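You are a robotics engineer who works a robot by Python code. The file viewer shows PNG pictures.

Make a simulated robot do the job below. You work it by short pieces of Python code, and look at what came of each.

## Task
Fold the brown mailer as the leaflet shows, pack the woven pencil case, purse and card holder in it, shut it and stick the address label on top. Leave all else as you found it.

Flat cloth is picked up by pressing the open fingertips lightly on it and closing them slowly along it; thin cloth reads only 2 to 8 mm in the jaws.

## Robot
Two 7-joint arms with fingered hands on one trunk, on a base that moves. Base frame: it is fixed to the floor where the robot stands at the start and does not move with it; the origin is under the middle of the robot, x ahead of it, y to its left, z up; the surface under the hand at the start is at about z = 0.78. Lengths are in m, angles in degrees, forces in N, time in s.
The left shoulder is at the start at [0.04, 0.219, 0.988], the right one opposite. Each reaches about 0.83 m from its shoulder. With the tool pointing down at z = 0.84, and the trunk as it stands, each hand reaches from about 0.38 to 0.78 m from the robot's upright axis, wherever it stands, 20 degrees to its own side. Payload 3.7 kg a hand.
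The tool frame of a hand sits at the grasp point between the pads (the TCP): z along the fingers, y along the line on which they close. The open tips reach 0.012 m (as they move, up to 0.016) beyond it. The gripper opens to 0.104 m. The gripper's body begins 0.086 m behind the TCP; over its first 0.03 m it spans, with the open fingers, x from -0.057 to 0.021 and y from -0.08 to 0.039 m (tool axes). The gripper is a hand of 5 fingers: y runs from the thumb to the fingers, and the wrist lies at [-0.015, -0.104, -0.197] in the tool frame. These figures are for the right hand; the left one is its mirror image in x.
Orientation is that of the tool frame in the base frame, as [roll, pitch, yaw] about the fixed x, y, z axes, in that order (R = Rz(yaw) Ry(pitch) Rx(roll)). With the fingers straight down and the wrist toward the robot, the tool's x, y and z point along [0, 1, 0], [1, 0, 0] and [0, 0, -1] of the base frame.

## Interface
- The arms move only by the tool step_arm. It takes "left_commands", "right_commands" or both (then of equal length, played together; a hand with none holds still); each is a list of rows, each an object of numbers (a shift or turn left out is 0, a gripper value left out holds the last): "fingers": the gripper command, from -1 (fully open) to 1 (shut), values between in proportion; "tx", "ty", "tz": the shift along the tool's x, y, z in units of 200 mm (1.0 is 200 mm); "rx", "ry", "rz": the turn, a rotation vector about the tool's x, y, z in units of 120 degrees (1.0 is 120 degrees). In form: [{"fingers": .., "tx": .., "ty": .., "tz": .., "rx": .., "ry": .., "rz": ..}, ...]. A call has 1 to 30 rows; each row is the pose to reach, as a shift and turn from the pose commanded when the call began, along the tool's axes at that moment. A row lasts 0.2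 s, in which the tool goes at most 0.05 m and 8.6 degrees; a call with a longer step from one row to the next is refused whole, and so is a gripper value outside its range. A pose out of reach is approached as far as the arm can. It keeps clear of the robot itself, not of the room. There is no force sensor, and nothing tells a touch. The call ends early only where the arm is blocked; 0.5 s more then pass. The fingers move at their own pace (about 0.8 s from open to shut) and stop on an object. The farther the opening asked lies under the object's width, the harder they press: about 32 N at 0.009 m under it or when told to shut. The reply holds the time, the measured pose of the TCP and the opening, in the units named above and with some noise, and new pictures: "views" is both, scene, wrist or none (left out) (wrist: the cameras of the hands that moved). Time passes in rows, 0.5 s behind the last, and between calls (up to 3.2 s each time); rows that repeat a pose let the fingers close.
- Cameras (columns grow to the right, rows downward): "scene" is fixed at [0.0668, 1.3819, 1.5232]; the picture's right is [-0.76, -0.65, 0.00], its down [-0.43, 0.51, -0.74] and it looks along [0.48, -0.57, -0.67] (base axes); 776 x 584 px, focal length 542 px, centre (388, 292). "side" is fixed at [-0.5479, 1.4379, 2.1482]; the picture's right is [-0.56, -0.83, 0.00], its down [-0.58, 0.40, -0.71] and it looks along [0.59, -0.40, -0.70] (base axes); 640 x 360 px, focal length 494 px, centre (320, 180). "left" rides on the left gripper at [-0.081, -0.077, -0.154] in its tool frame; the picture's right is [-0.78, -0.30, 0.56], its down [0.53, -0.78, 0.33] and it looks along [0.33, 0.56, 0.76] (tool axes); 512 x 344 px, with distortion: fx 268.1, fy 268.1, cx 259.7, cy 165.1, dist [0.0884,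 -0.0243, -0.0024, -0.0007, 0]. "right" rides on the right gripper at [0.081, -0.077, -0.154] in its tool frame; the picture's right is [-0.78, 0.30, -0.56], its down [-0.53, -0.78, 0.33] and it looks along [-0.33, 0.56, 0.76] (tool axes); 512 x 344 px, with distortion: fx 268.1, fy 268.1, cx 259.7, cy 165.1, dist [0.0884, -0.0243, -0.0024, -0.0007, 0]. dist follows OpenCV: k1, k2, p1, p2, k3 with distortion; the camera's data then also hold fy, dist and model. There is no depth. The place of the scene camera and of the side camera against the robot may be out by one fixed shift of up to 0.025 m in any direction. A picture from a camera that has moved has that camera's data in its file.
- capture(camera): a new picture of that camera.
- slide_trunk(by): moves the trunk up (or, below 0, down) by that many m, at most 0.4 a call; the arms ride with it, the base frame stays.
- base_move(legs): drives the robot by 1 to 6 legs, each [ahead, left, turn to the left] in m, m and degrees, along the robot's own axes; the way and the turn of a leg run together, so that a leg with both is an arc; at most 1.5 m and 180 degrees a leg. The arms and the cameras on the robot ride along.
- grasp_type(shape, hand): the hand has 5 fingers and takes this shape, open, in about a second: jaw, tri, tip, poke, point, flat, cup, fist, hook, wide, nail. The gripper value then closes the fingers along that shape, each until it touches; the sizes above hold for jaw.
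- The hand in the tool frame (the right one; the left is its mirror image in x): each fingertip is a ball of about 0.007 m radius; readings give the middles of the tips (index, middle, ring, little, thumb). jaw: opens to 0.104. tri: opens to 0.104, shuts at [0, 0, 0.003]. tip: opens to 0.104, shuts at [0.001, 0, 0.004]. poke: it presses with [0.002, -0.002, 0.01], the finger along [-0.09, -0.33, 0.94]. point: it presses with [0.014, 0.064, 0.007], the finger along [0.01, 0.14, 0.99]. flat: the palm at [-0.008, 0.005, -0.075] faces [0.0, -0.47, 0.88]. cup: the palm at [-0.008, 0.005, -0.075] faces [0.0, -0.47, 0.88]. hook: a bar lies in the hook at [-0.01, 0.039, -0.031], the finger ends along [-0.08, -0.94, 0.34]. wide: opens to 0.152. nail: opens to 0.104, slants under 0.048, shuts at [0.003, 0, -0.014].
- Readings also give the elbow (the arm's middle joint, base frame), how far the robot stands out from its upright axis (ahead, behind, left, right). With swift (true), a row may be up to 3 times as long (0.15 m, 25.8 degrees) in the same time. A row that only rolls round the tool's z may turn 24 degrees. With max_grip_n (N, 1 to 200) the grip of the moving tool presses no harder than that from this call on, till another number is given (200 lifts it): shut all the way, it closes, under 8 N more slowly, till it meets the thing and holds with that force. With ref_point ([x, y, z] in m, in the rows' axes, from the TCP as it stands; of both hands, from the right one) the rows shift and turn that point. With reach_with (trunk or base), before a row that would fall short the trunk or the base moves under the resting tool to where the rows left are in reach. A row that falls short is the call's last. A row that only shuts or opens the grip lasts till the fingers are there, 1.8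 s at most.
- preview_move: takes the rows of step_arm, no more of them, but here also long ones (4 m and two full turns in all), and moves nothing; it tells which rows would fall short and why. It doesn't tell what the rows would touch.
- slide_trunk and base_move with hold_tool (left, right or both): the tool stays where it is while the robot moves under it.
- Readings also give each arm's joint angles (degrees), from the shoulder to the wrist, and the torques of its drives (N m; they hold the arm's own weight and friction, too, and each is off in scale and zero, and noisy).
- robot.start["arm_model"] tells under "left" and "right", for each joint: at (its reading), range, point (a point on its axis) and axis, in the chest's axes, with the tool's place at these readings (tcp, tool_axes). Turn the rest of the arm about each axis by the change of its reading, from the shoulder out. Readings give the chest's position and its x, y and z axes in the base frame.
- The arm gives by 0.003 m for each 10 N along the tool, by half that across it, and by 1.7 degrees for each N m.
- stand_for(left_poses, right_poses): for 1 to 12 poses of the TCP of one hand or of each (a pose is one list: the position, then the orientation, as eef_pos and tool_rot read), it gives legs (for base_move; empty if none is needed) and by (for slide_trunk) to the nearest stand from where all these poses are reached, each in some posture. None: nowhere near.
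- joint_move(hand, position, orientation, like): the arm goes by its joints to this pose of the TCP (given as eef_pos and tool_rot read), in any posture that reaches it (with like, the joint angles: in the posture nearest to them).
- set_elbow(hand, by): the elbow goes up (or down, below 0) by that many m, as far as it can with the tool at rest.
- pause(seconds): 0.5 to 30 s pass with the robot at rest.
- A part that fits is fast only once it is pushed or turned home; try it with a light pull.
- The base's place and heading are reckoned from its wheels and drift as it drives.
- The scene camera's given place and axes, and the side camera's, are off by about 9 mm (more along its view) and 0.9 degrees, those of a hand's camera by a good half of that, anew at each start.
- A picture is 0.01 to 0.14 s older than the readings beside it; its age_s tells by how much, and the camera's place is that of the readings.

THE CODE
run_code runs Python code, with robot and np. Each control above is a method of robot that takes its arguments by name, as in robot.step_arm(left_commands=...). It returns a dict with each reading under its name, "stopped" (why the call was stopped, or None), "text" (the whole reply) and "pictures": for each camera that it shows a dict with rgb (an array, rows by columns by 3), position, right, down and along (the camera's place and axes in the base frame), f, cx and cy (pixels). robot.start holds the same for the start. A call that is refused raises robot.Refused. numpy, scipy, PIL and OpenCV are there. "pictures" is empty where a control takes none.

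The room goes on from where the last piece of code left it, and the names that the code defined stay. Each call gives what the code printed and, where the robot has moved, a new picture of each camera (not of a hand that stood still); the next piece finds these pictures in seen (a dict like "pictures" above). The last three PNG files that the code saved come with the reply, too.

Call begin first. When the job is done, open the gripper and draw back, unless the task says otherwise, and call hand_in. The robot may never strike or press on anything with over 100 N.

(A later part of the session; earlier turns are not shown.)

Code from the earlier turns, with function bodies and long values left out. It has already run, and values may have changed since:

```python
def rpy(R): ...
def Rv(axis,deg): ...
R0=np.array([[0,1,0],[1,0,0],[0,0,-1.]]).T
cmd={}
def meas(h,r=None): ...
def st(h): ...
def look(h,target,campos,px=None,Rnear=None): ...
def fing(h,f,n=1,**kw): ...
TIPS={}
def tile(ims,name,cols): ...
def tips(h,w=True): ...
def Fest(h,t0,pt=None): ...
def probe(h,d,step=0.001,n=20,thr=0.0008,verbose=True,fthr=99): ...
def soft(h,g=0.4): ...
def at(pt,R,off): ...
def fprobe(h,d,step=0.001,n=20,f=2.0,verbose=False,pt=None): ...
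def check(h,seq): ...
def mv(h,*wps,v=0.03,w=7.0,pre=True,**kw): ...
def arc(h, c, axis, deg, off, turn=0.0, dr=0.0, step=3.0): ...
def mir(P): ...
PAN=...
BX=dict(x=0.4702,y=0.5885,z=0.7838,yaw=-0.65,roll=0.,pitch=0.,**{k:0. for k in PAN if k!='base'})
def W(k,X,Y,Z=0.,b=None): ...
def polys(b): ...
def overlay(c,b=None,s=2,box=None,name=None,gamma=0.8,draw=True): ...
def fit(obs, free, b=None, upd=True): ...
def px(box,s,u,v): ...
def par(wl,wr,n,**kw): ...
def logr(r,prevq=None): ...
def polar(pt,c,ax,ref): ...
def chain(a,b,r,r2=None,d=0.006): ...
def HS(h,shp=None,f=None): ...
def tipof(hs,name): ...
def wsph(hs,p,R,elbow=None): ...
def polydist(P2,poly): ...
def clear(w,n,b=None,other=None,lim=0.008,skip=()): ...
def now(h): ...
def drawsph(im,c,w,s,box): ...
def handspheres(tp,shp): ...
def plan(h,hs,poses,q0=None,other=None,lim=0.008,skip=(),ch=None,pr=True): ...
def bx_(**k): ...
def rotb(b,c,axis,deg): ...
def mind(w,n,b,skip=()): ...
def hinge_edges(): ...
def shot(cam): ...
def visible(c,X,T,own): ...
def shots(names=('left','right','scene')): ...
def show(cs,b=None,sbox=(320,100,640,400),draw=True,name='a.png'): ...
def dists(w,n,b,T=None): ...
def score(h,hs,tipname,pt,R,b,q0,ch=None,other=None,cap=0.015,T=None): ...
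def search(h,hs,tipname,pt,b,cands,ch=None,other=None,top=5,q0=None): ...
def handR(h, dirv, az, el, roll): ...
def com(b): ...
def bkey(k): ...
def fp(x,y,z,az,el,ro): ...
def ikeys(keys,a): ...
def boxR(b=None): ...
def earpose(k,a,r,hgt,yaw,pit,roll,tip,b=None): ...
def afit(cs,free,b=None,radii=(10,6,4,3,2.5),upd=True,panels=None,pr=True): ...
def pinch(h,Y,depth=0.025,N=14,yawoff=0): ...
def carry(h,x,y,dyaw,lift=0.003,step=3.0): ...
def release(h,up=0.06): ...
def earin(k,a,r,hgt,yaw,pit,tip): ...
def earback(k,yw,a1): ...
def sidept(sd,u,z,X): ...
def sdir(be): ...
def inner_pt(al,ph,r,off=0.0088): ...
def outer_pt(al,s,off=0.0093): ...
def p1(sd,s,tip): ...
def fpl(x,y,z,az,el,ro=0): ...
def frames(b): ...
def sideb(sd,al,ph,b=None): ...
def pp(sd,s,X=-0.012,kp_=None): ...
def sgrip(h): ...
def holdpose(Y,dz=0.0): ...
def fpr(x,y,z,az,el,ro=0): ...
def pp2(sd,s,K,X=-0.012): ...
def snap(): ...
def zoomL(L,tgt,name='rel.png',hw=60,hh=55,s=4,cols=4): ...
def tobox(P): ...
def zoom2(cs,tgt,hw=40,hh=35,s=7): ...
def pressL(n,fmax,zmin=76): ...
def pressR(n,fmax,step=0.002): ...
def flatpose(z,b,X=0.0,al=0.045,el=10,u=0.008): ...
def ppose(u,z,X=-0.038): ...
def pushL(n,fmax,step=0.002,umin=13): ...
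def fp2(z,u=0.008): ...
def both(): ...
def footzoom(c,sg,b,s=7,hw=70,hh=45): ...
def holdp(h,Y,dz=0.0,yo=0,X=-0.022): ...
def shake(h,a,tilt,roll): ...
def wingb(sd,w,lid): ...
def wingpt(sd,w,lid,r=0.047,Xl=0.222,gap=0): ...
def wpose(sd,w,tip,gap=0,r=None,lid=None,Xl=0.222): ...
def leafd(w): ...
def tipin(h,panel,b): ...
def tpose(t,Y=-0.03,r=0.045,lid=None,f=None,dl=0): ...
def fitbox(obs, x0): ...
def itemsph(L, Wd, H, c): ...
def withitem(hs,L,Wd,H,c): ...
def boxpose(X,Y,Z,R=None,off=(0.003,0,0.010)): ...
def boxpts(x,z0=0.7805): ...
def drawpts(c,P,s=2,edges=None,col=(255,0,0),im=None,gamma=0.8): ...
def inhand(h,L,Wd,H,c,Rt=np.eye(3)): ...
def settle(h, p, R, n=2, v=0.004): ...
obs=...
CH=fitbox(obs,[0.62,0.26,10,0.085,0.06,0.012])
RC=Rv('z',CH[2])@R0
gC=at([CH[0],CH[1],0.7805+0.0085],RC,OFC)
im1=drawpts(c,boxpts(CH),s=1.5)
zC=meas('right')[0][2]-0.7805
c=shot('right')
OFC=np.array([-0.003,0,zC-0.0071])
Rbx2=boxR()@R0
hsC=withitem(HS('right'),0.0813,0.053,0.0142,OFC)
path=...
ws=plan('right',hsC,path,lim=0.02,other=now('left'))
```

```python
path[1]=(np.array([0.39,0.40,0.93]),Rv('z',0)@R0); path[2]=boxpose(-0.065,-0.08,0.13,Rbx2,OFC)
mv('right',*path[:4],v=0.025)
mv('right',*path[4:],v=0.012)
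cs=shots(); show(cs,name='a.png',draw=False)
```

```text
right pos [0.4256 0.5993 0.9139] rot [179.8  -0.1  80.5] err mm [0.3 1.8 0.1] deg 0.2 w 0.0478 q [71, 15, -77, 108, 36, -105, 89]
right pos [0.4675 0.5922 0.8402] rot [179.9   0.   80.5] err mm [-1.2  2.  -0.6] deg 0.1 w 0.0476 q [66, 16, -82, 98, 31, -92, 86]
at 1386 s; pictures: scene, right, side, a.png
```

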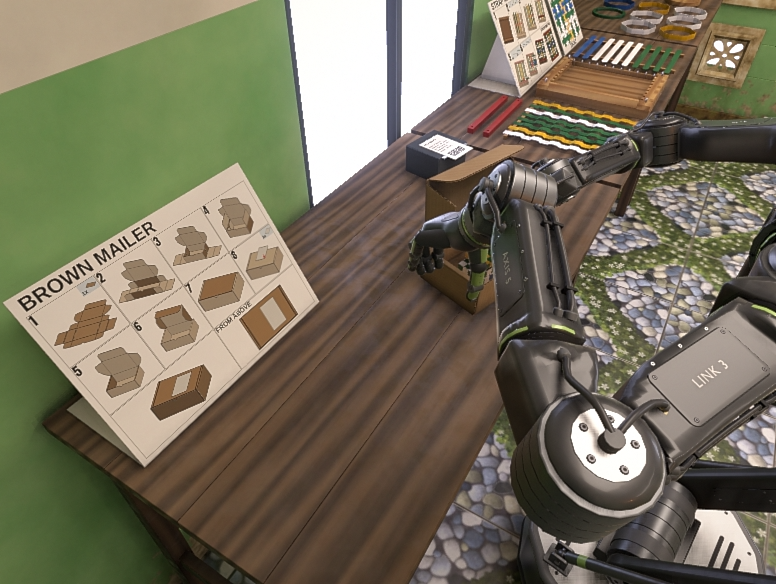

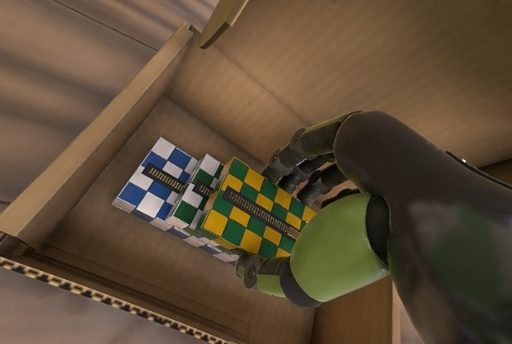

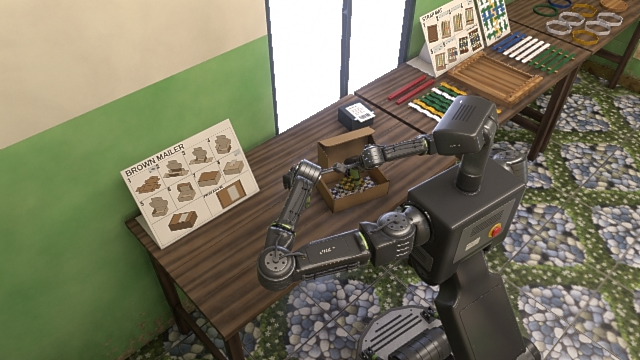

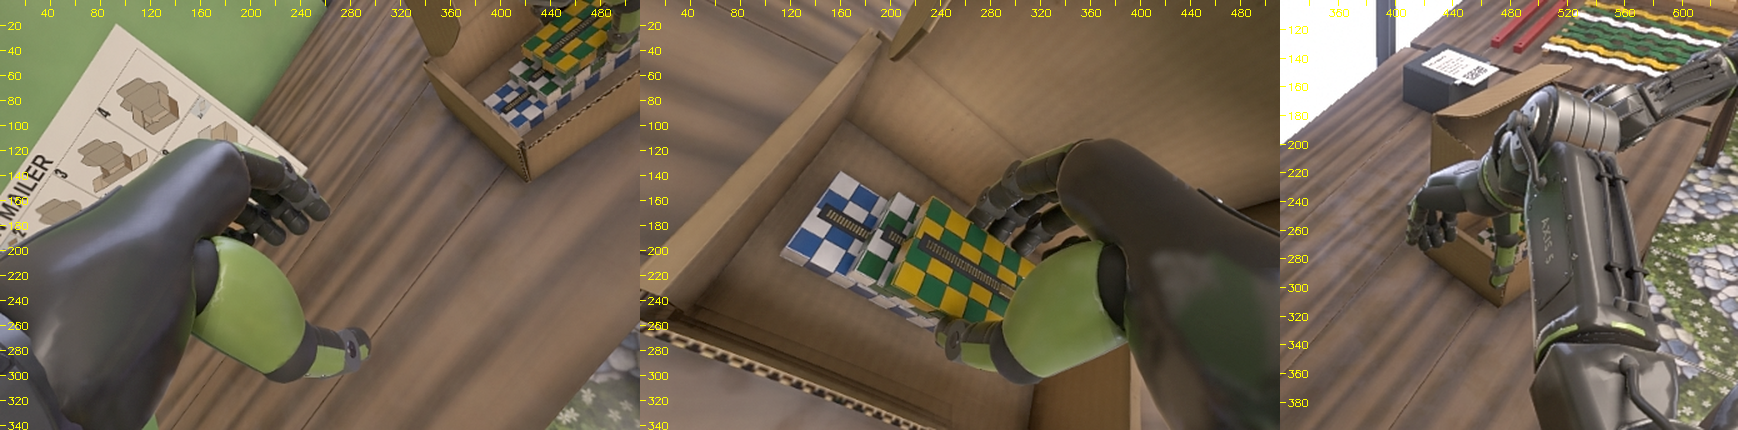

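```python
p=cmd['right'][0]+[0.002,-0.001,0]; p[2]=0.8335
mv('right',(p,None),v=0.004)
for i in range(4):
    if meas('right')[0][2]<0.8308: break
    mv('right',(cmd['right'][0]+[0,0,-0.001],None),quiet=True)
st('right')
fing('right',-0.05,2); fing('right',-0.25,3); st('right')
path=[boxpose(X,0.0,Z,Rbx2,OFC) for X,Z in [(0.0,0.062),(-0.012,0.08),(-0.025,0.10),(-0.05,0.135)]]
mv('right',*path,v=0.015)
cs=shots(); show(cs,name='a.png',draw=True)
```

```text
right pos [0.47   0.5896 0.8344] rot [179.9   0.   80.5] err mm [-0.7  0.4  0.9] deg 0.1 w 0.0476 q [66, 16, -82, 97, 30, -91, 86]
right pos [0.4694 0.5902 0.8291] rot [179.9  -0.1  80.5] err mm [-1.3  1.  -0.4] deg 0.1 w 0.0476 q [66, 16, -82, 96, 30, -91, 86]
right pos [0.4693 0.5903 0.8291] rot [179.9  -0.1  80.5] err mm [-1.4  1.1 -0.4] deg 0.1 w 0.0649 q [66, 16, -82, 96, 30, -91, 86]
right pos [0.4205 0.5987 0.9244] rot [179.8  -0.1  80.5] err mm [0.2 0.4 0.6] deg 0.2 w 0.0649 q [74, 15, -78, 110, 39, -106, 91]
at 1394 s; pictures: scene, right, side, a.png
```

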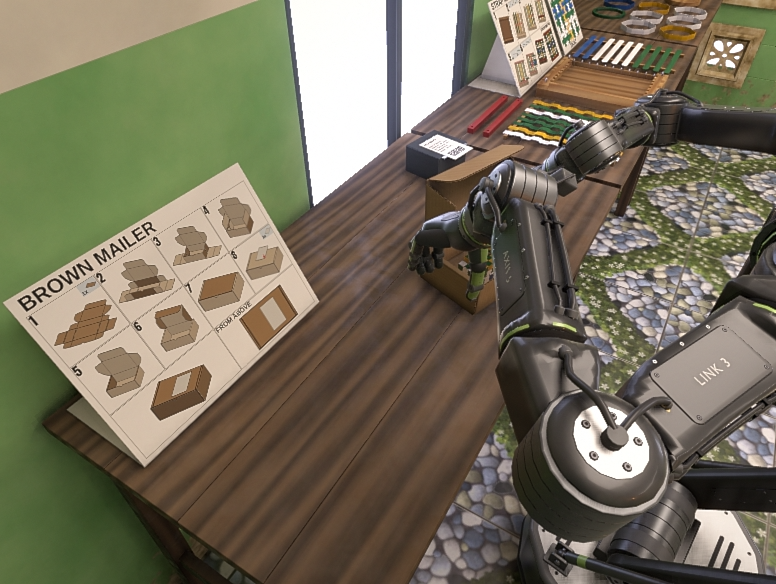

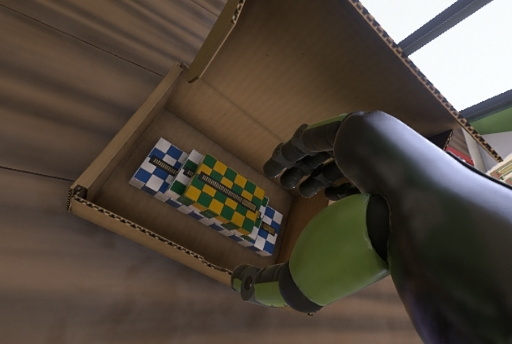

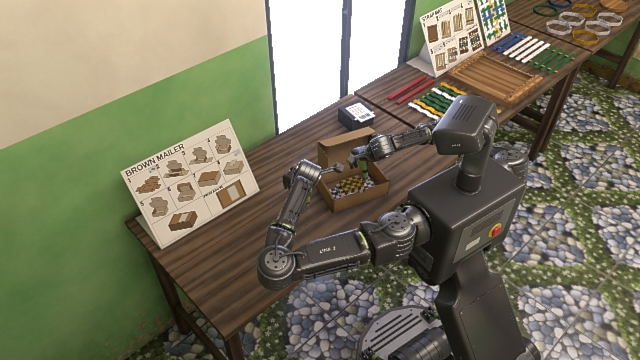

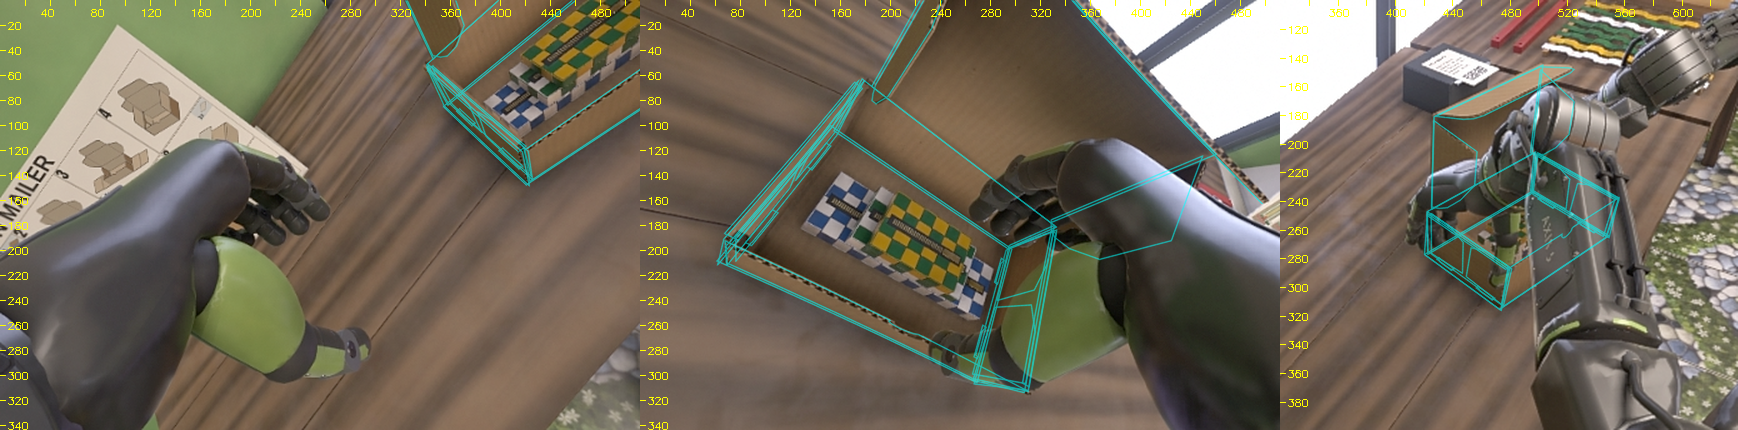

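```python
for k,v in PAN.items(): print(k,v[0],np.round(v[1],4).tolist() if v[1] is not None else None,v[2],np.round(np.array(v[3]),4).tolist())
print(sorted(TIPS.keys()))
```

```text
base None None None [[-0.0733, -0.1175], [-0.0733, 0.1175], [0.0733, 0.1175], [0.0733, -0.1175]]
F base [-0.0733, 0.0] (0, 1, 0) [[-0.0733, 0.1125], [-0.1492, 0.1125], [-0.1492, 0.011], [-0.1437, 0.0095], [-0.1397, 0.0055], [-0.1382, 0.0], [-0.1397, -0.0055], [-0.1437, -0.0095], [-0.1492, -0.011], [-0.1492, -0.1125], [-0.0733, -0.1125]]
B base [0.0733, 0.0] (0, -1, 0) [[0.0733, 0.1125], [0.148, 0.1125], [0.148, -0.1125], [0.0733, -0.1125]]
lid B [0.148, 0.0] (0, -1, 0) [[0.148, 0.104], [0.2925, 0.104], [0.2925, -0.104], [0.148, -0.104]]
tuck lid [0.2925, 0.0] (0, -1, 0) [[0.2925, 0.0997], [0.343, 0.0997], [0.3557, 0.0944], [0.361, 0.0817], [0.361, -0.0817], [0.3557, -0.0944], [0.343, -0.0997], [0.2925, -0.0997]]
eFL F [0.0, 0.1125] (1, 0, 0) [[-0.0775, 0.1125], [-0.0775, 0.1825], [-0.132, 0.1825], [-0.1445, 0.158], [-0.1472, 0.1125]]
eBL B [0.0, 0.1125] (1, 0, 0) [[0.0775, 0.1125], [0.0775, 0.1825], [0.131, 0.1825], [0.1435, 0.158], [0.1465, 0.1125]]
wL lid [0.0, 0.104] (1, 0, 0) [[0.15, 0.104], [0.153, 0.117], [0.16, 0.13], [0.181, 0.15], [0.2125, 0.17], [0.2635, 0.17], [0.2855, 0.104]]
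oL base [0.0, 0.1175] (1, 0, 0) [[-0.075, 0.1175], [-0.075, 0.191], [0.075, 0.191], [0.075, 0.1175]]
sL oL [0.0, 0.191] (1, 0, 0) [[-0.072, 0.191], [-0.072, 0.198], [0.072, 0.198], [0.072, 0.191]]
iL sL [0.0, 0.198] (1, 0, 0) [[-0.0715, 0.198], [-0.0683, 0.2708], [-0.0525, 0.2708], [-0.051, 0.274], [-0.0275, 0.274], [-0.026, 0.2708], [0.026, 0.2708], [0.0275, 0.274], [0.051, 0.274], [0.0525, 0.2708], [0.0683, 0.2708], [0.0715, 0.198]]
eFR F [0.0, -0.1125] (-1, 0, 0) [[-0.0775, -0.1125], [-0.0775, -0.1825], [-0.132, -0.1825], [-0.1445, -0.158], [-0.1472, -0.1125]]
eBR B [0.0, -0.1125] (-1, 0, 0) [[0.0775, -0.1125], [0.0775, -0.1825], [0.131, -0.1825], [0.1435, -0.158], [0.1465, -0.1125]]
wR lid [0.0, -0.104] (-1, 0, 0) [[0.15, -0.104], [0.153, -0.117], [0.16, -0.13], [0.181, -0.15], [0.2125, -0.17], [0.2635, -0.17], [0.2855, -0.104]]
oR base [0.0, -0.1175] (-1, 0, 0) [[-0.075, -0.1175], [-0.075, -0.191], [0.075, -0.191], [0.075, -0.1175]]
sR oR [0.0, -0.191] (-1, 0, 0) [[-0.072, -0.191], [-0.072, -0.198], [0.072, -0.198], [0.072, -0.191]]
iR sR [0.0, -0.198] (-1, 0, 0) [[-0.0715, -0.198], [-0.0683, -0.2708], [-0.0525, -0.2708], [-0.051, -0.274], [-0.0275, -0.274], [-0.026, -0.2708], [0.026, -0.2708], [0.0275, -0.274], [0.051, -0.274], [0.0525, -0.2708], [0.0683, -0.2708], [0.0715, -0.198]]
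[('cup', -1), ('fist', -1), ('flat', -1), ('flat', 1), ('hook', -1), ('hook', 1), ('jaw', -1), ('jaw', 0), ('jaw', 1), ('nail', -1), ('nail', -0.1), ('nail', 0.15), ('nail', 0.3), ('nail', 0.6), ('nail', 1), ('point', -1), ('point', 1), ('poke', -1), ('poke', 1), ('tip', -1), ('tip', 0), ('tip', 1), ('tri', -1), ('tri', 0.9), ('wide', -1)]
at 1394 s; pictures: none, as the robot has not moved
```

```python
def bstate(phi,t,B=None):
    b=dict(BX); 
    if B is not None: b['B']=B
    b['lid']=phi-b['B']; b['tuck']=t; return b
def xz(P): 
    l=boxR().T@(np.array(P)-W('base',0,0,0)); return np.round(l*1000,1)
def thumbpose(phi,t,l,f=-1,pitch=0,Y=0.0,B=None,az=0,h='right'):
    b=bstate(phi,t,B); R=boxR()@Rv('y',pitch)@Rv('z',az)@R0
    return at(W('tuck',0.2925+l,Y,-0.0035-0.007,b),R,tipof(HS(h,'jaw',f),'thumbT')),R,b
seq=[(88,72),(95,76),(102,78),(110,82),(120,86),(130,88),(140,90),(146,95),(148,103),(153,102),(158,100)]
P=[]
for phi,t in seq:
    l=0.052-0.007*np.radians(phi+t-160); B=min(90,85.8+(phi-88)*0.3)
    p,R,b=thumbpose(phi,t,l,B=B); P.append((p,R,b))
    print(phi,t,'E',xz(W('tuck',0.361,0,-0.0035,b)),'T',xz(W('lid',0.2925,0,-0.0035,b)))
print('Ftop',xz(W('F',-0.1492,0.05,0)))
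ws=plan('right',HS('right','jaw',-1),P,lim=0.012)
pL,RL=look('left',W('base',-0.02,0,0.11),W('base',-0.10,0.33,0.20),Rnear=Rv('z',-60)@Rv('y',-30)@R0)
print(pL,rpy(RL)); wl=plan('left',HS('left'),[(pL,RL)],lim=0.04,other=ws[5]); print(leafd(wl[0]))
```

```text
88 72 E [ 20.1  -0.  242.3] T [ 85.6  -0.  217.1]
95 76 E [ -3.9  -0.  229.4] T [ 65.2  -0.  217.1]
102 78 E [-25.2   0.  216.1] T [ 45.   -0.  214.7]
110 82 E [-43.5  -0.  196.3] T [ 25.6  -0.  209.4]
120 86 E [-61.3  -0.  169.7] T [  2.6  -0.  199. ]
130 88 E [-74.7   0.  142.9] T [-18.2   0.  184.9]
140 90 E [-82.8  -0.  114.6] T [-36.2   0.  167.3]
146 95 E [-81.3   0.   94.8] T [-45.5  -0.  155.3]
148 103 E [-73.2  -0.   85.4] T [-48.3  -0.  151.1]
153 102 E [-74.9  -0.   72.9] T [-54.6  -0.  140.2]
158 100 E [-76.7  -0.   60.5] T [-60.    0.  128.8]
Ftop [-76.2  50.   74.2]
0 [0.565 0.571 1.029] ik ok m33 [101, 13, -92, 77, 65, -82, 74] {'tuck:thumbT': -1, 'tuck:thumb3': 5}
1 [0.542 0.575 1.019] ik ok m34 [103, 14, -96, 83, 67, -81, 80] {'tuck:thumbT': -1, 'tuck:thumb3': 5}
2 [0.521 0.579 1.009] ik ok m33 [104, 15, -98, 89, 67, -82, 85] {'tuck:thumbT': 0, 'tuck:thumb3': 5}
3 [0.503 0.582 0.993] ik ok m33 [103, 16, -99, 93, 65, -82, 89] {'tuck:thumbT': -1, 'tuck:thumb3': 4}
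4 [0.483 0.585 0.972] ik ok m32 [102, 16, -100, 98, 63, -83, 94] {'tuck:thumbT': 0, 'tuck:thumb3': 3}
5 [0.468 0.587 0.949] ik ok m31 [99, 16, -101, 101, 60, -84, 98] {'tuck:thumbT': -1, 'tuck:thumb3': 2, 'tuck:thumb2': 11}
6 [0.456 0.589 0.924] ik ok m30 [96, 16, -102, 103, 56, -85, 101] {'tuck:thumbT': 0, 'tuck:thumb3': 1, 'tuck:thumb2': 6}
7 [0.454 0.59  0.907] ik ok m30 [93, 16, -101, 103, 53, -85, 102] {'lid:thumb1': 11, 'lid:thumb2': 7, 'lid:middleT': 12, 'tuck:thumbT': 0, 'tuck:thumb1': 11, 'tuck:thumb3': 0, 'tuck:thumb2': 2}
8 [0.457 0.589 0.9  ] ik ok m30 [91, 16, -101, 103, 52, -85, 101] {'lid:thumb2': -1, 'lid:middleT': 9, 'lid:indexT': 11, 'lid:thumb3': 10, 'lid:thumb1': 6, 'tuck:thumbT': -1, 'tuck:thumb1': 7, 'tuck:thumb3': -2, 'tuck:thumb2': -2}
9 [0.454 0.59  0.888] ik ok m30 [89, 16, -101, 103, 50, -85, 101] {'lid:middle3': 6, 'lid:ringT': 6, 'lid:middleT': 1, 'lid:thumb2': -3, 'lid:indexT': 2, 'lid:thumb3': 9, 'lid:index3': 6, 'lid:thumb1': 5, 'lid:ring3': 11, 'tuck:thumbT': -1, 'tuck:thumb1': 6, 'tuck:thumb3': -4, 'tuck:thumb2': -5}
10 [0.451 0.59  0.876] ik ok m29 [87, 16, -101, 103, 48, -86, 102] {'F:thumbT': 12, 'lid:middle2': 8, 'lid:index2': 7, 'lid:middle3': -3, 'lid:ringT': -3, 'lid:middleT': -7, 'lid:thumb2': -5, 'lid:ring2': 12, 'lid:indexT': -7, 'lid:thumb3': 8, 'lid:index3': -2, 'lid:thumb1': 4, 'lid:ring3': 2, 'tuck:thumbT': 0, 'tuck:thumb1': 6, 'tuck:thumb3': -5, 'tuck:thumb2': -7}
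[0.5216 0.7705 0.9286] [128.7036  11.0841   8.3589]
0 [0.522 0.771 0.929] ik ok m27 [45, 26, -13, 52, 116, -88, -74] {}
(np.float64(0.17), 'wrist')
at 1394 s; pictures: none, as the robot has not moved
```

```python
def seqposes(seq,f,pitch,Y=0.0,az=0):
    P=[]
    for phi,t in seq:
        l=0.052-0.007*np.radians(phi+t-160); B=min(90,85.8+(phi-88)*0.3)
        P.append(thumbpose(phi,t,l,f=f,pitch=pitch,B=B,Y=Y,az=az))
    return P
for f,pitch in[(-0.3,-10),(-0.5,-12),(-0.2,-14)]:
    print(f,pitch)
    ws=plan('right',HS('right','jaw',f),seqposes([(88,72),(120,86),(140,90),(146,95),(148,103),(153,102),(158,100)],f,pitch),lim=0.008)
print(np.round(HS('right','jaw',-0.3)[0][np.char.startswith(HS('right','jaw',-0.3)[1],'thumb')],3))
```

```text
-0.3 -10
0 [0.546 0.575 1.037] ik ok m31 [103, 16, -95, 90, 56, -84, 86] {'tuck:thumbT': -1, 'tuck:thumb3': 4}
1 [0.465 0.588 0.98 ] ik ok m28 [105, 15, -104, 108, 54, -87, 106] {'tuck:thumbT': -1, 'tuck:thumb3': 5}
2 [0.438 0.593 0.932] ik ok m25 [99, 13, -106, 112, 48, -90, 113] {'tuck:thumbT': -1, 'tuck:thumb3': 4}
3 [0.435 0.593 0.915] ik ok m24 [95, 13, -106, 112, 45, -91, 113] {'lid:indexT': 5, 'lid:middleT': 5, 'tuck:thumbT': 0, 'tuck:thumb3': 3}
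4 [0.439 0.593 0.908] ik ok m24 [93, 14, -106, 111, 43, -91, 112] {'lid:indexT': 4, 'lid:ringT': 8, 'lid:middleT': 3, 'tuck:thumbT': -1, 'tuck:thumb3': 2}
5 [0.436 0.593 0.896] ik ok m23 [91, 14, -106, 111, 41, -92, 112] {'lid:middle3': 4, 'lid:ringT': 3, 'lid:middleT': -2, 'lid:indexT': -1, 'lid:index3': 3, 'lid:ring3': 8, 'tuck:thumbT': -1, 'tuck:thumb3': 2}
6 [0.433 0.594 0.884] ik ok m22 [89, 14, -106, 111, 39, -93, 112] {'lid:middle3': -2, 'lid:index2': 8, 'lid:ringT': -3, 'lid:middleT': -7, 'lid:indexT': -7, 'lid:index3': -2, 'lid:ring3': 2, 'tuck:thumbT': 0, 'tuck:thumb3': 1, 'tuck:thumb2': 7}
-0.5 -12
0 [0.551 0.574 1.039] ik ok m31 [103, 16, -95, 90, 53, -84, 86] {'tuck:thumbT': -1, 'tuck:thumb3': 4}
1 [0.47  0.587 0.982] ik ok m27 [104, 15, -104, 108, 52, -88, 106] {'tuck:thumbT': 0, 'tuck:thumb3': 5}
2 [0.442 0.592 0.934] ik ok m24 [99, 13, -107, 112, 46, -91, 113] {'tuck:thumbT': 0, 'tuck:thumb3': 3}
3 [0.44  0.592 0.917] ik ok m23 [95, 13, -107, 112, 43, -92, 113] {'tuck:thumbT': 0, 'tuck:thumb3': 3}
4 [0.444 0.592 0.91 ] ik ok m23 [93, 14, -106, 111, 41, -92, 112] {'tuck:thumbT': -1, 'tuck:thumb3': 2}
5 [0.44  0.592 0.898] ik ok m22 [91, 14, -106, 111, 39, -93, 112] {'lid:indexT': 7, 'lid:middleT': 7, 'tuck:thumbT': -1, 'tuck:thumb3': 1, 'tuck:thumb2': 7}
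6 [0.437 0.593 0.886] ik ok m22 [88, 13, -106, 111, 36, -93, 112] {'lid:middle3': 6, 'lid:ringT': 5, 'lid:middleT': 0, 'lid:indexT': 1, 'lid:index3': 6, 'tuck:thumbT': 0, 'tuck:thumb3': 1, 'tuck:thumb2': 6}
-0.2 -14
0 [0.543 0.575 1.04 ] ik ok m30 [103, 16, -96, 94, 51, -85, 89] {'tuck:thumbT': -1, 'tuck:thumb3': 4}
1 [0.462 0.589 0.982] ik ok m26 [105, 14, -105, 110, 51, -89, 110] {'tuck:thumbT': 0, 'tuck:thumb3': 5}
2 [0.435 0.593 0.935] ik ok m22 [99, 12, -108, 114, 45, -93, 116] {'tuck:thumbT': 0, 'tuck:thumb3': 4}
3 [0.432 0.594 0.918] ik ok m21 [96, 12, -108, 114, 41, -94, 116] {'lid:indexT': 5, 'lid:middleT': 5, 'tuck:thumbT': 0, 'tuck:thumb3': 3}
4 [0.436 0.593 0.91 ] ik ok m21 [94, 13, -108, 113, 39, -94, 115] {'lid:indexT': 4, 'lid:middleT': 4, 'tuck:thumbT': -1, 'tuck:thumb3': 3}
5 [0.432 0.594 0.898] ik ok m20 [91, 12, -108, 113, 37, -95, 115] {'lid:middle3': 5, 'lid:ringT': 4, 'lid:middleT': 0, 'lid:indexT': 0, 'lid:index3': 5, 'tuck:thumbT': -1, 'tuck:thumb3': 2}
6 [0.429 0.594 0.886] ik ok m20 [89, 12, -107, 113, 35, -95, 115] {'lid:middle3': 0, 'lid:ringT': -1, 'lid:middleT': -5, 'lid:indexT': -5, 'lid:index3': 0, 'lid:ring3': 4, 'tuck:thumbT': 0, 'tuck:thumb3': 2}
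[[ 0.004 -0.026 -0.092  0.017]
 [ 0.003 -0.029 -0.082  0.016]
 [ 0.002 -0.033 -0.072  0.014]
 [ 0.001 -0.036 -0.062  0.012]
 [-0.    -0.039 -0.052  0.011]
 [-0.    -0.039 -0.052  0.009]
 [-0.    -0.04  -0.047  0.009]
 [-0.    -0.04  -0.041  0.009]
 [-0.    -0.041 -0.036  0.009]
 [-0.    -0.041 -0.03   0.009]
 [-0.    -0.041 -0.025  0.009]
 [-0.    -0.042 -0.019  0.008]
 [-0.    -0.042 -0.02   0.008]
 [-0.    -0.042 -0.014  0.008]
 [-0.    -0.042 -0.008  0.008]
 [-0.    -0.042 -0.003  0.008]
 [-0.001 -0.042  0.003  0.008]]
at 1394 s; pictures: none, as the robot has not moved
```

```python
P=seqposes([(88,72),(130,88),(148,103)],-0.3,-10,Y=-0.01,az=10)
ws=plan('right',HS('right','jaw',-0.3),P,lim=0.008)
for az,pit in[(-20,0),(-30,-10),(-40,-15),(-50,-10)]:
  for cp in[(-0.12,0.33,0.24),(-0.05,0.35,0.24)]:
    pL,RL=look('left',W('base',-0.02,0,0.11),W('base',*cp),Rnear=Rv('z',az)@Rv('y',pit)@R0)
    print(az,pit,cp,np.round(rpy(RL)),end=' '); wl=plan('left',HS('left'),[(pL,RL)],lim=0.05,other=ws[1]); print(leafd(wl[0]))
```

```text
0 [0.545 0.572 1.037] ik ok m35 [99, 19, -90, 92, 53, -80, 74] {'tuck:thumbT': -1, 'tuck:thumb3': 4}
1 [0.448 0.588 0.957] ik ok m29 [98, 19, -101, 113, 47, -86, 98] {'tuck:thumbT': -1, 'tuck:thumb3': 4}
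2 [0.438 0.59  0.908] ik ok m27 [89, 19, -102, 114, 38, -88, 100] {'lid:indexT': 2, 'lid:middleT': 4, 'lid:index3': 7, 'tuck:thumbT': -1, 'tuck:thumb3': 2}
-20 0 (-0.12, 0.33, 0.24) [144.  45.  31.] 0 [0.484 0.8   0.906] ik ok m41 [31, 37, -13, 72, 113, -74, -31] {}
(np.float64(0.175), 'little1')
-20 0 (-0.05, 0.35, 0.24) [151.  53.  27.] 0 [0.515 0.798 0.898] ik ok m26 [51, 30, -25, 41, 114, -89, -36] {}
(np.float64(0.129), 'palm')
-30 -10 (-0.12, 0.33, 0.24) [139.  33.  23.] 0 [0.496 0.796 0.92 ] ik ok m38 [35, 35, -13, 68, 114, -77, -43] {}
(np.float64(0.181), 'little1')
-30 -10 (-0.05, 0.35, 0.24) [142.  41.  16.] 0 [0.531 0.792 0.911] ik ok m22 [57, 27, -25, 32, 114, -93, -53] {}
(np.float64(0.131), 'palm')
-40 -15 (-0.12, 0.33, 0.24) [137.  25.  19.] 0 [0.503 0.793 0.932] ik ok m36 [38, 34, -14, 67, 114, -79, -52] {}
(np.float64(0.19), 'little1')
-40 -15 (-0.05, 0.35, 0.24) [138.  32.  10.] 0 [0.539 0.787 0.922] ik ok m19 [61, 24, -26, 26, 114, -96, -63] {}
(np.float64(0.138), 'palm')
-50 -10 (-0.12, 0.33, 0.24) [136.  20.  17.] 0 [0.506 0.791 0.938] ik ok m35 [39, 33, -14, 66, 115, -80, -56] {}
(np.float64(0.196), 'palm')
-50 -10 (-0.05, 0.35, 0.24) [137.  28.   8.] 0 [0.542 0.785 0.928] ik ok m18 [63, 23, -26, 23, 114, -97, -69] {}
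(np.float64(0.138), 'wrist')
at 1394 s; pictures: none, as the robot has not moved
```

```python
pL,RL=look('left',W('base',-0.02,0,0.11),W('base',-0.12,0.34,0.24),Rnear=Rv('z',-30)@Rv('y',-10)@R0)
mv('left',(pL+[-0.03,0.04,0.04],RL),(pL,RL))
p0,R_,b0=P[0]
path=[(cmd['right'][0]+[-0.03,0,0.02],None),(np.array([0.40,0.59,1.0]),R_),(np.array([0.43,0.585,1.075]),R_),(p0+[0,0,0.035],R_),(p0+[0,0,0.015],R_)]
ws=plan('right',HS('right','jaw',-0.3),[(p,cmd['right'][1] if R is None else R) for p,R in path],lim=0.02,other=now('left'))
mv('right',(*path[0],-0.3),*path[1:],v=0.02,max_grip_n=200)
cs=shots(); afit(cs,['x','y','yaw','B','lid','tuck','wL','wR']); show(cs,name='a.png')
```

```text
left pos [0.496  0.8047 0.922 ] rot [138.4  33.3  22.3] err mm [-0.7  0.2  0.7] deg 0.1 w 0.065 q [51, 51, -55, 67, 150, -63, -59]
0 [0.39  0.598 0.944] ik ok m28 [105, 13, -105, 115, 64, -87, 114] {}
1 [0.4  0.59 1.  ] ik ok m22 [112, 17, -104, 122, 59, -86, 107] {}
2 [0.43  0.585 1.075] ik ok m30 [120, 20, -100, 114, 69, -83, 95] {}
3 [0.545 0.572 1.072] ik ok m37 [108, 19, -94, 90, 61, -78, 74] {}
4 [0.545 0.572 1.052] ik ok m37 [104, 19, -93, 92, 58, -78, 75] {'tuck:thumbT': 14, 'tuck:thumb3': 18}
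right pos [0.5451 0.5711 1.0523] rot [170.5   1.8  90.2] err mm [-0.2 -1.1  0.1] deg 0.4 w 0.0673 q [96, 19, -82, 92, 51, -86, 70]
{'x': 0.4706, 'y': 0.5856, 'yaw': -9.3, 'B': 84.8, 'lid': 3.9, 'tuck': 70.4, 'wL': 101.2, 'wR': 91.3} med 0.51 n 661
at 1402 s; pictures: scene, right, left, side, a.png
```

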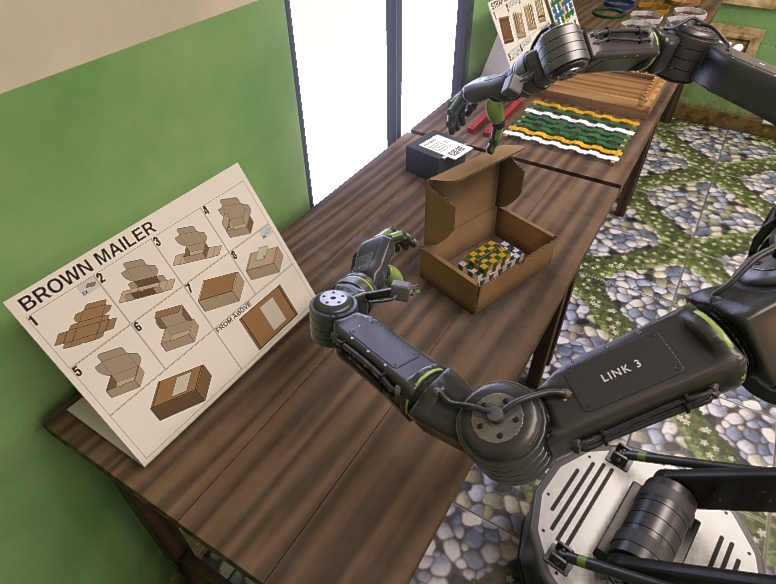

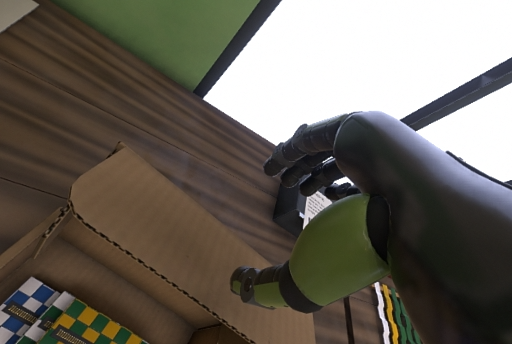

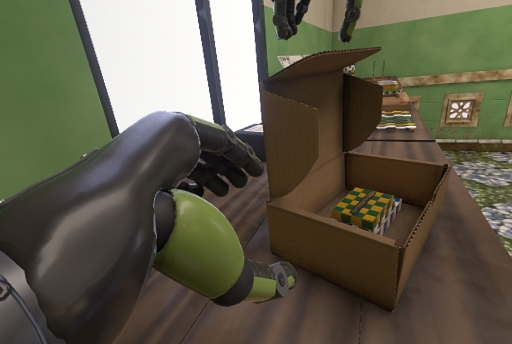

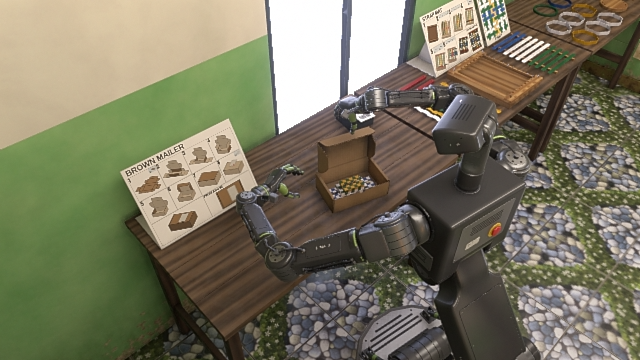

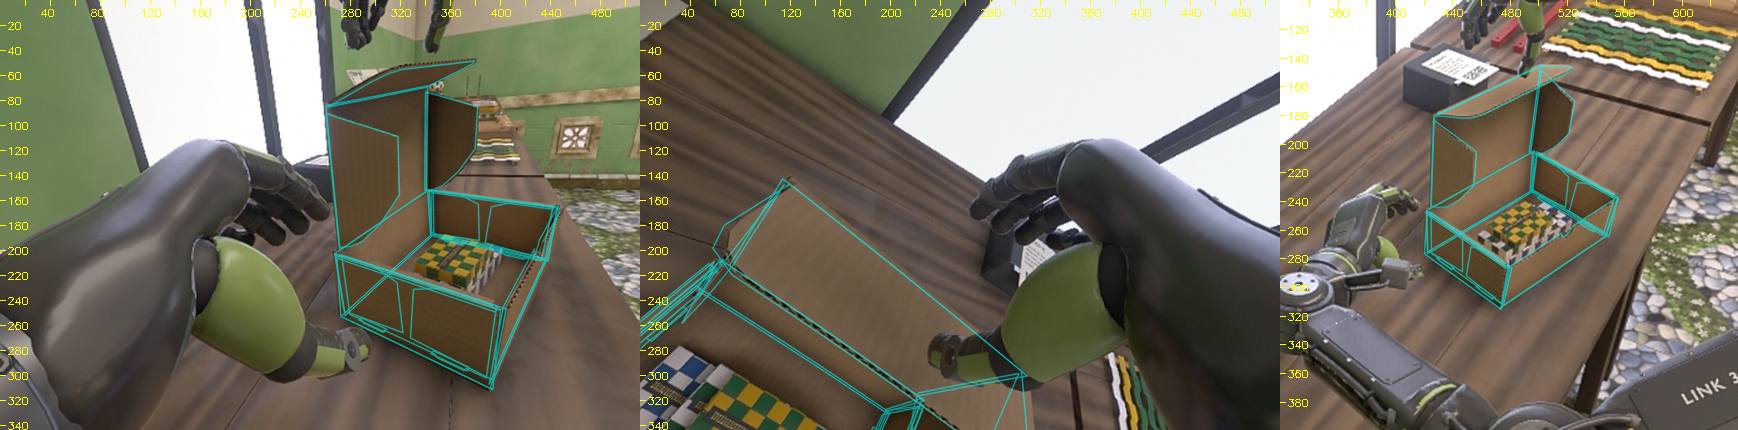

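```python
BX0=dict(BX)
def lidgo(seq,v=0.006,f=-0.3,pitch=-10,free=('x','y','yaw','B','lid','tuck','wL','wR'),name='a.png'):
    P=seqposes(seq,f,pitch,Y=-0.01,az=10)
    mv('right',*[(p,R) for p,R,b in P],v=v)
    cs=shots(); b=afit(cs,list(free),b=P[-1][2]); print('phi %.1f'%(b['B']+b['lid']),'thumb in tuck',tipin('right','tuck',b)[4],'idx in lid',tipin('right','lid',b)[0])
    a=overlay(cs[0],s=3,box=(230,30,500,330),draw=False); c=overlay(cs[0],s=3,box=(230,30,500,330))
    tile([a,c],name,2); return cs
cs=lidgo([(88,72),(95,76),(102,78)])
```

```text
right pos [0.5034 0.577  1.0187] rot [170.4   2.   90.7] err mm [ 0.3 -1.   1.6] deg 0.4 w 0.0672 q [92, 21, -84, 102, 47, -89, 78]
{'x': 0.4708, 'y': 0.5845, 'yaw': -8.9, 'B': 85.2, 'lid': 14.9, 'tuck': 79.7, 'wL': 97.2, 'wR': 95.0} med 0.57 n 615
phi 100.1 thumb in tuck [353.1  -9.  -11.4] idx in lid [311.2  10.6 -23.5]
at 1405 s; pictures: scene, right, side, a.png
```

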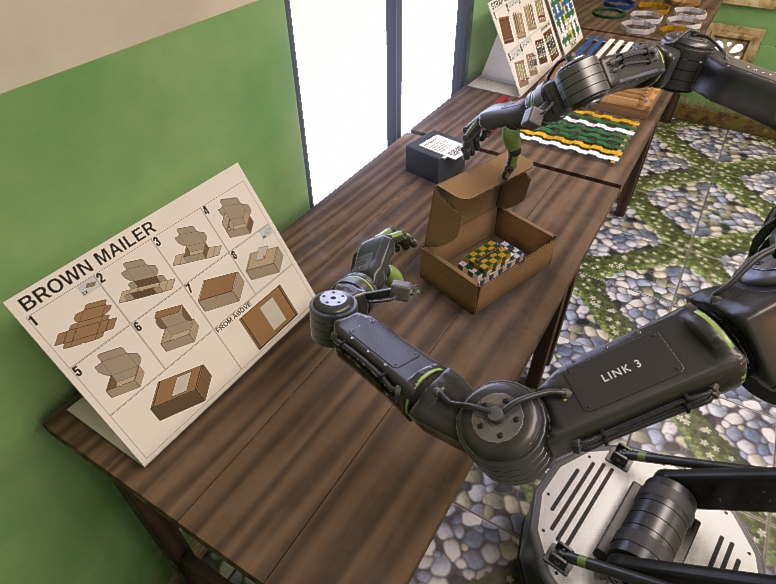

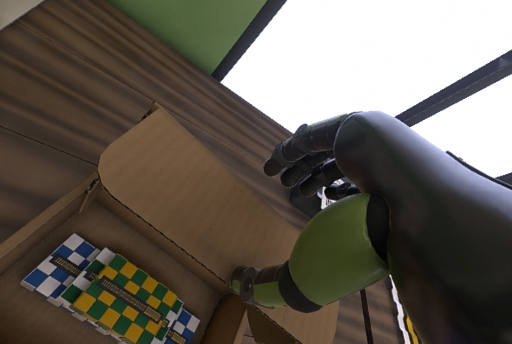

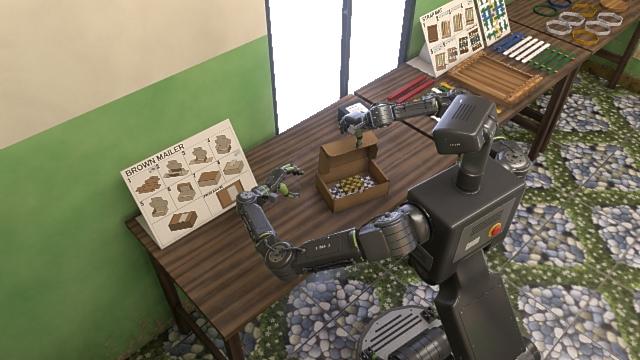

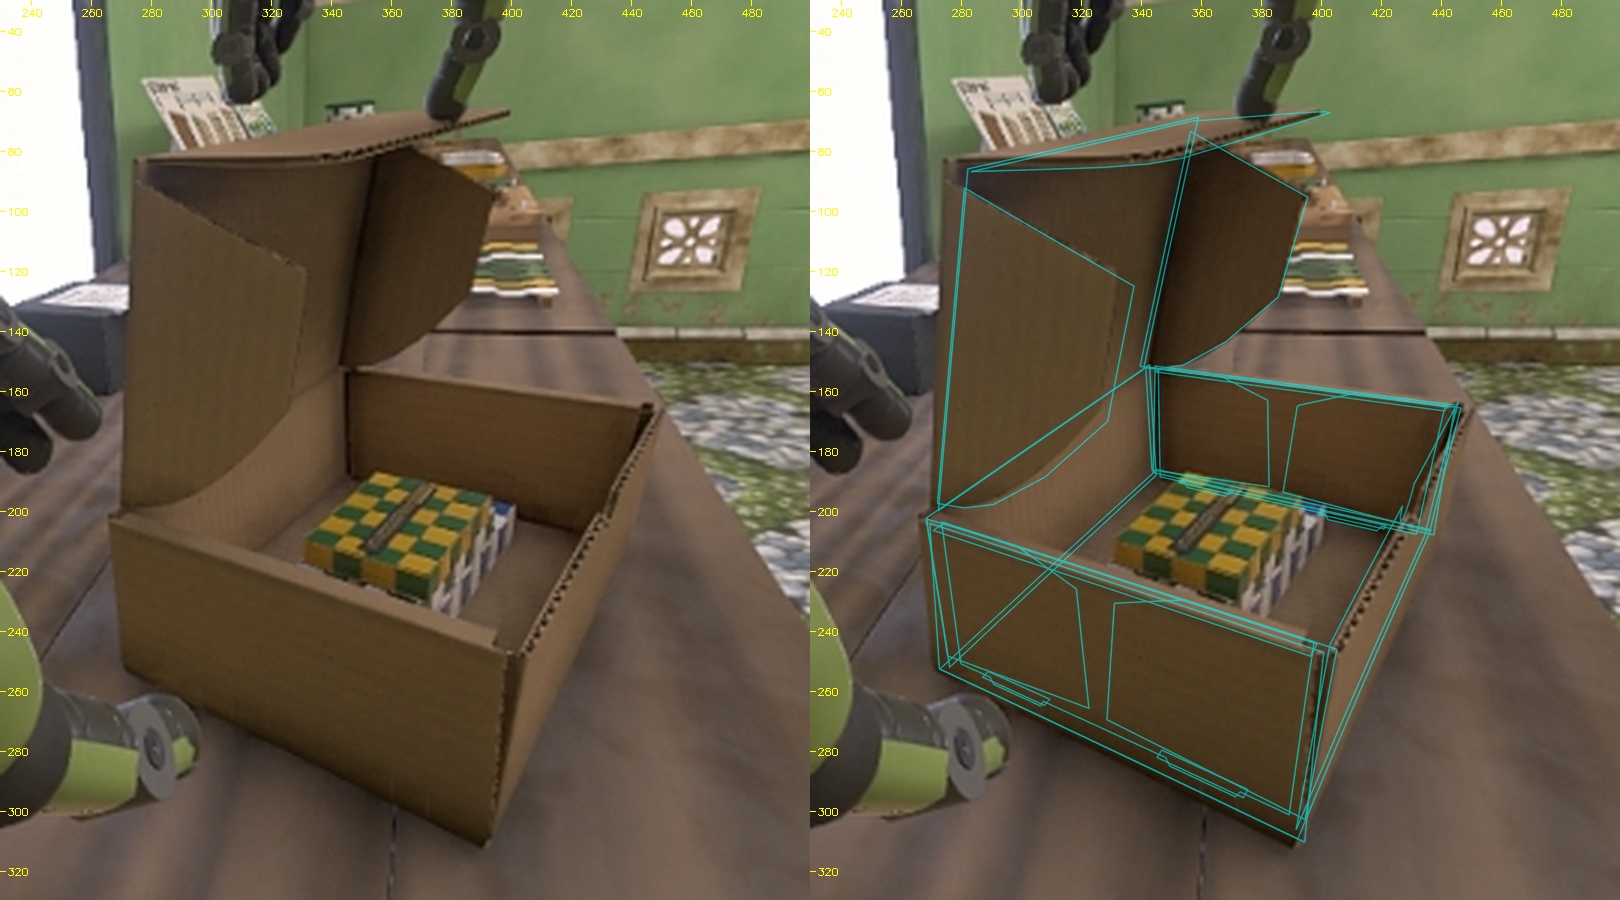

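```python
b=dict(BX); b.update({k:BX0[k] for k in('x','y','yaw','wL','wR')}); b['lid']=12
b=afit([cs[0],cs[2]],['x','y','yaw','B','lid','tuck','wL','wR'],b=b,upd=False)
b2=afit(cs,['x','y','yaw','B','lid','tuck','wL','wR'],b=b,upd=True,radii=(4,3,2.5))
print(tipin('right','tuck',b)[4],tipin('right','tuck',b2)[4])
a=overlay(cs[0],s=12,box=(330,130,395,180),draw=False,gamma=0.6); c=overlay(cs[1],s=6,box=(160,244,290,344),draw=False,gamma=0.6)
d=overlay(cs[0],s=2.5,box=(230,40,542,280))[:600]; d=np.pad(d,((0,600-d.shape[0]),(0,780-d.shape[1]),(0,0)))
e=overlay(cs[2],s=12,box=(480,185,545,235),draw=False,gamma=0.6)
tile([a,c,d,e],'a.png',2)
```

```text
{'x': 0.4702, 'y': 0.5867, 'yaw': -9.4, 'B': 84.7, 'lid': 13.2, 'tuck': 83.5, 'wL': 101.8, 'wR': 92.0} med 0.54 n 565
{'x': 0.47, 'y': 0.5857, 'yaw': -9.5, 'B': 85.3, 'lid': 11.8, 'tuck': 84.8, 'wL': 100.7, 'wR': 92.6} med 0.55 n 648
[358.1 -11.1 -12.4] [359.  -10.2 -12.7]
at 1405 s; pictures: a.png
```

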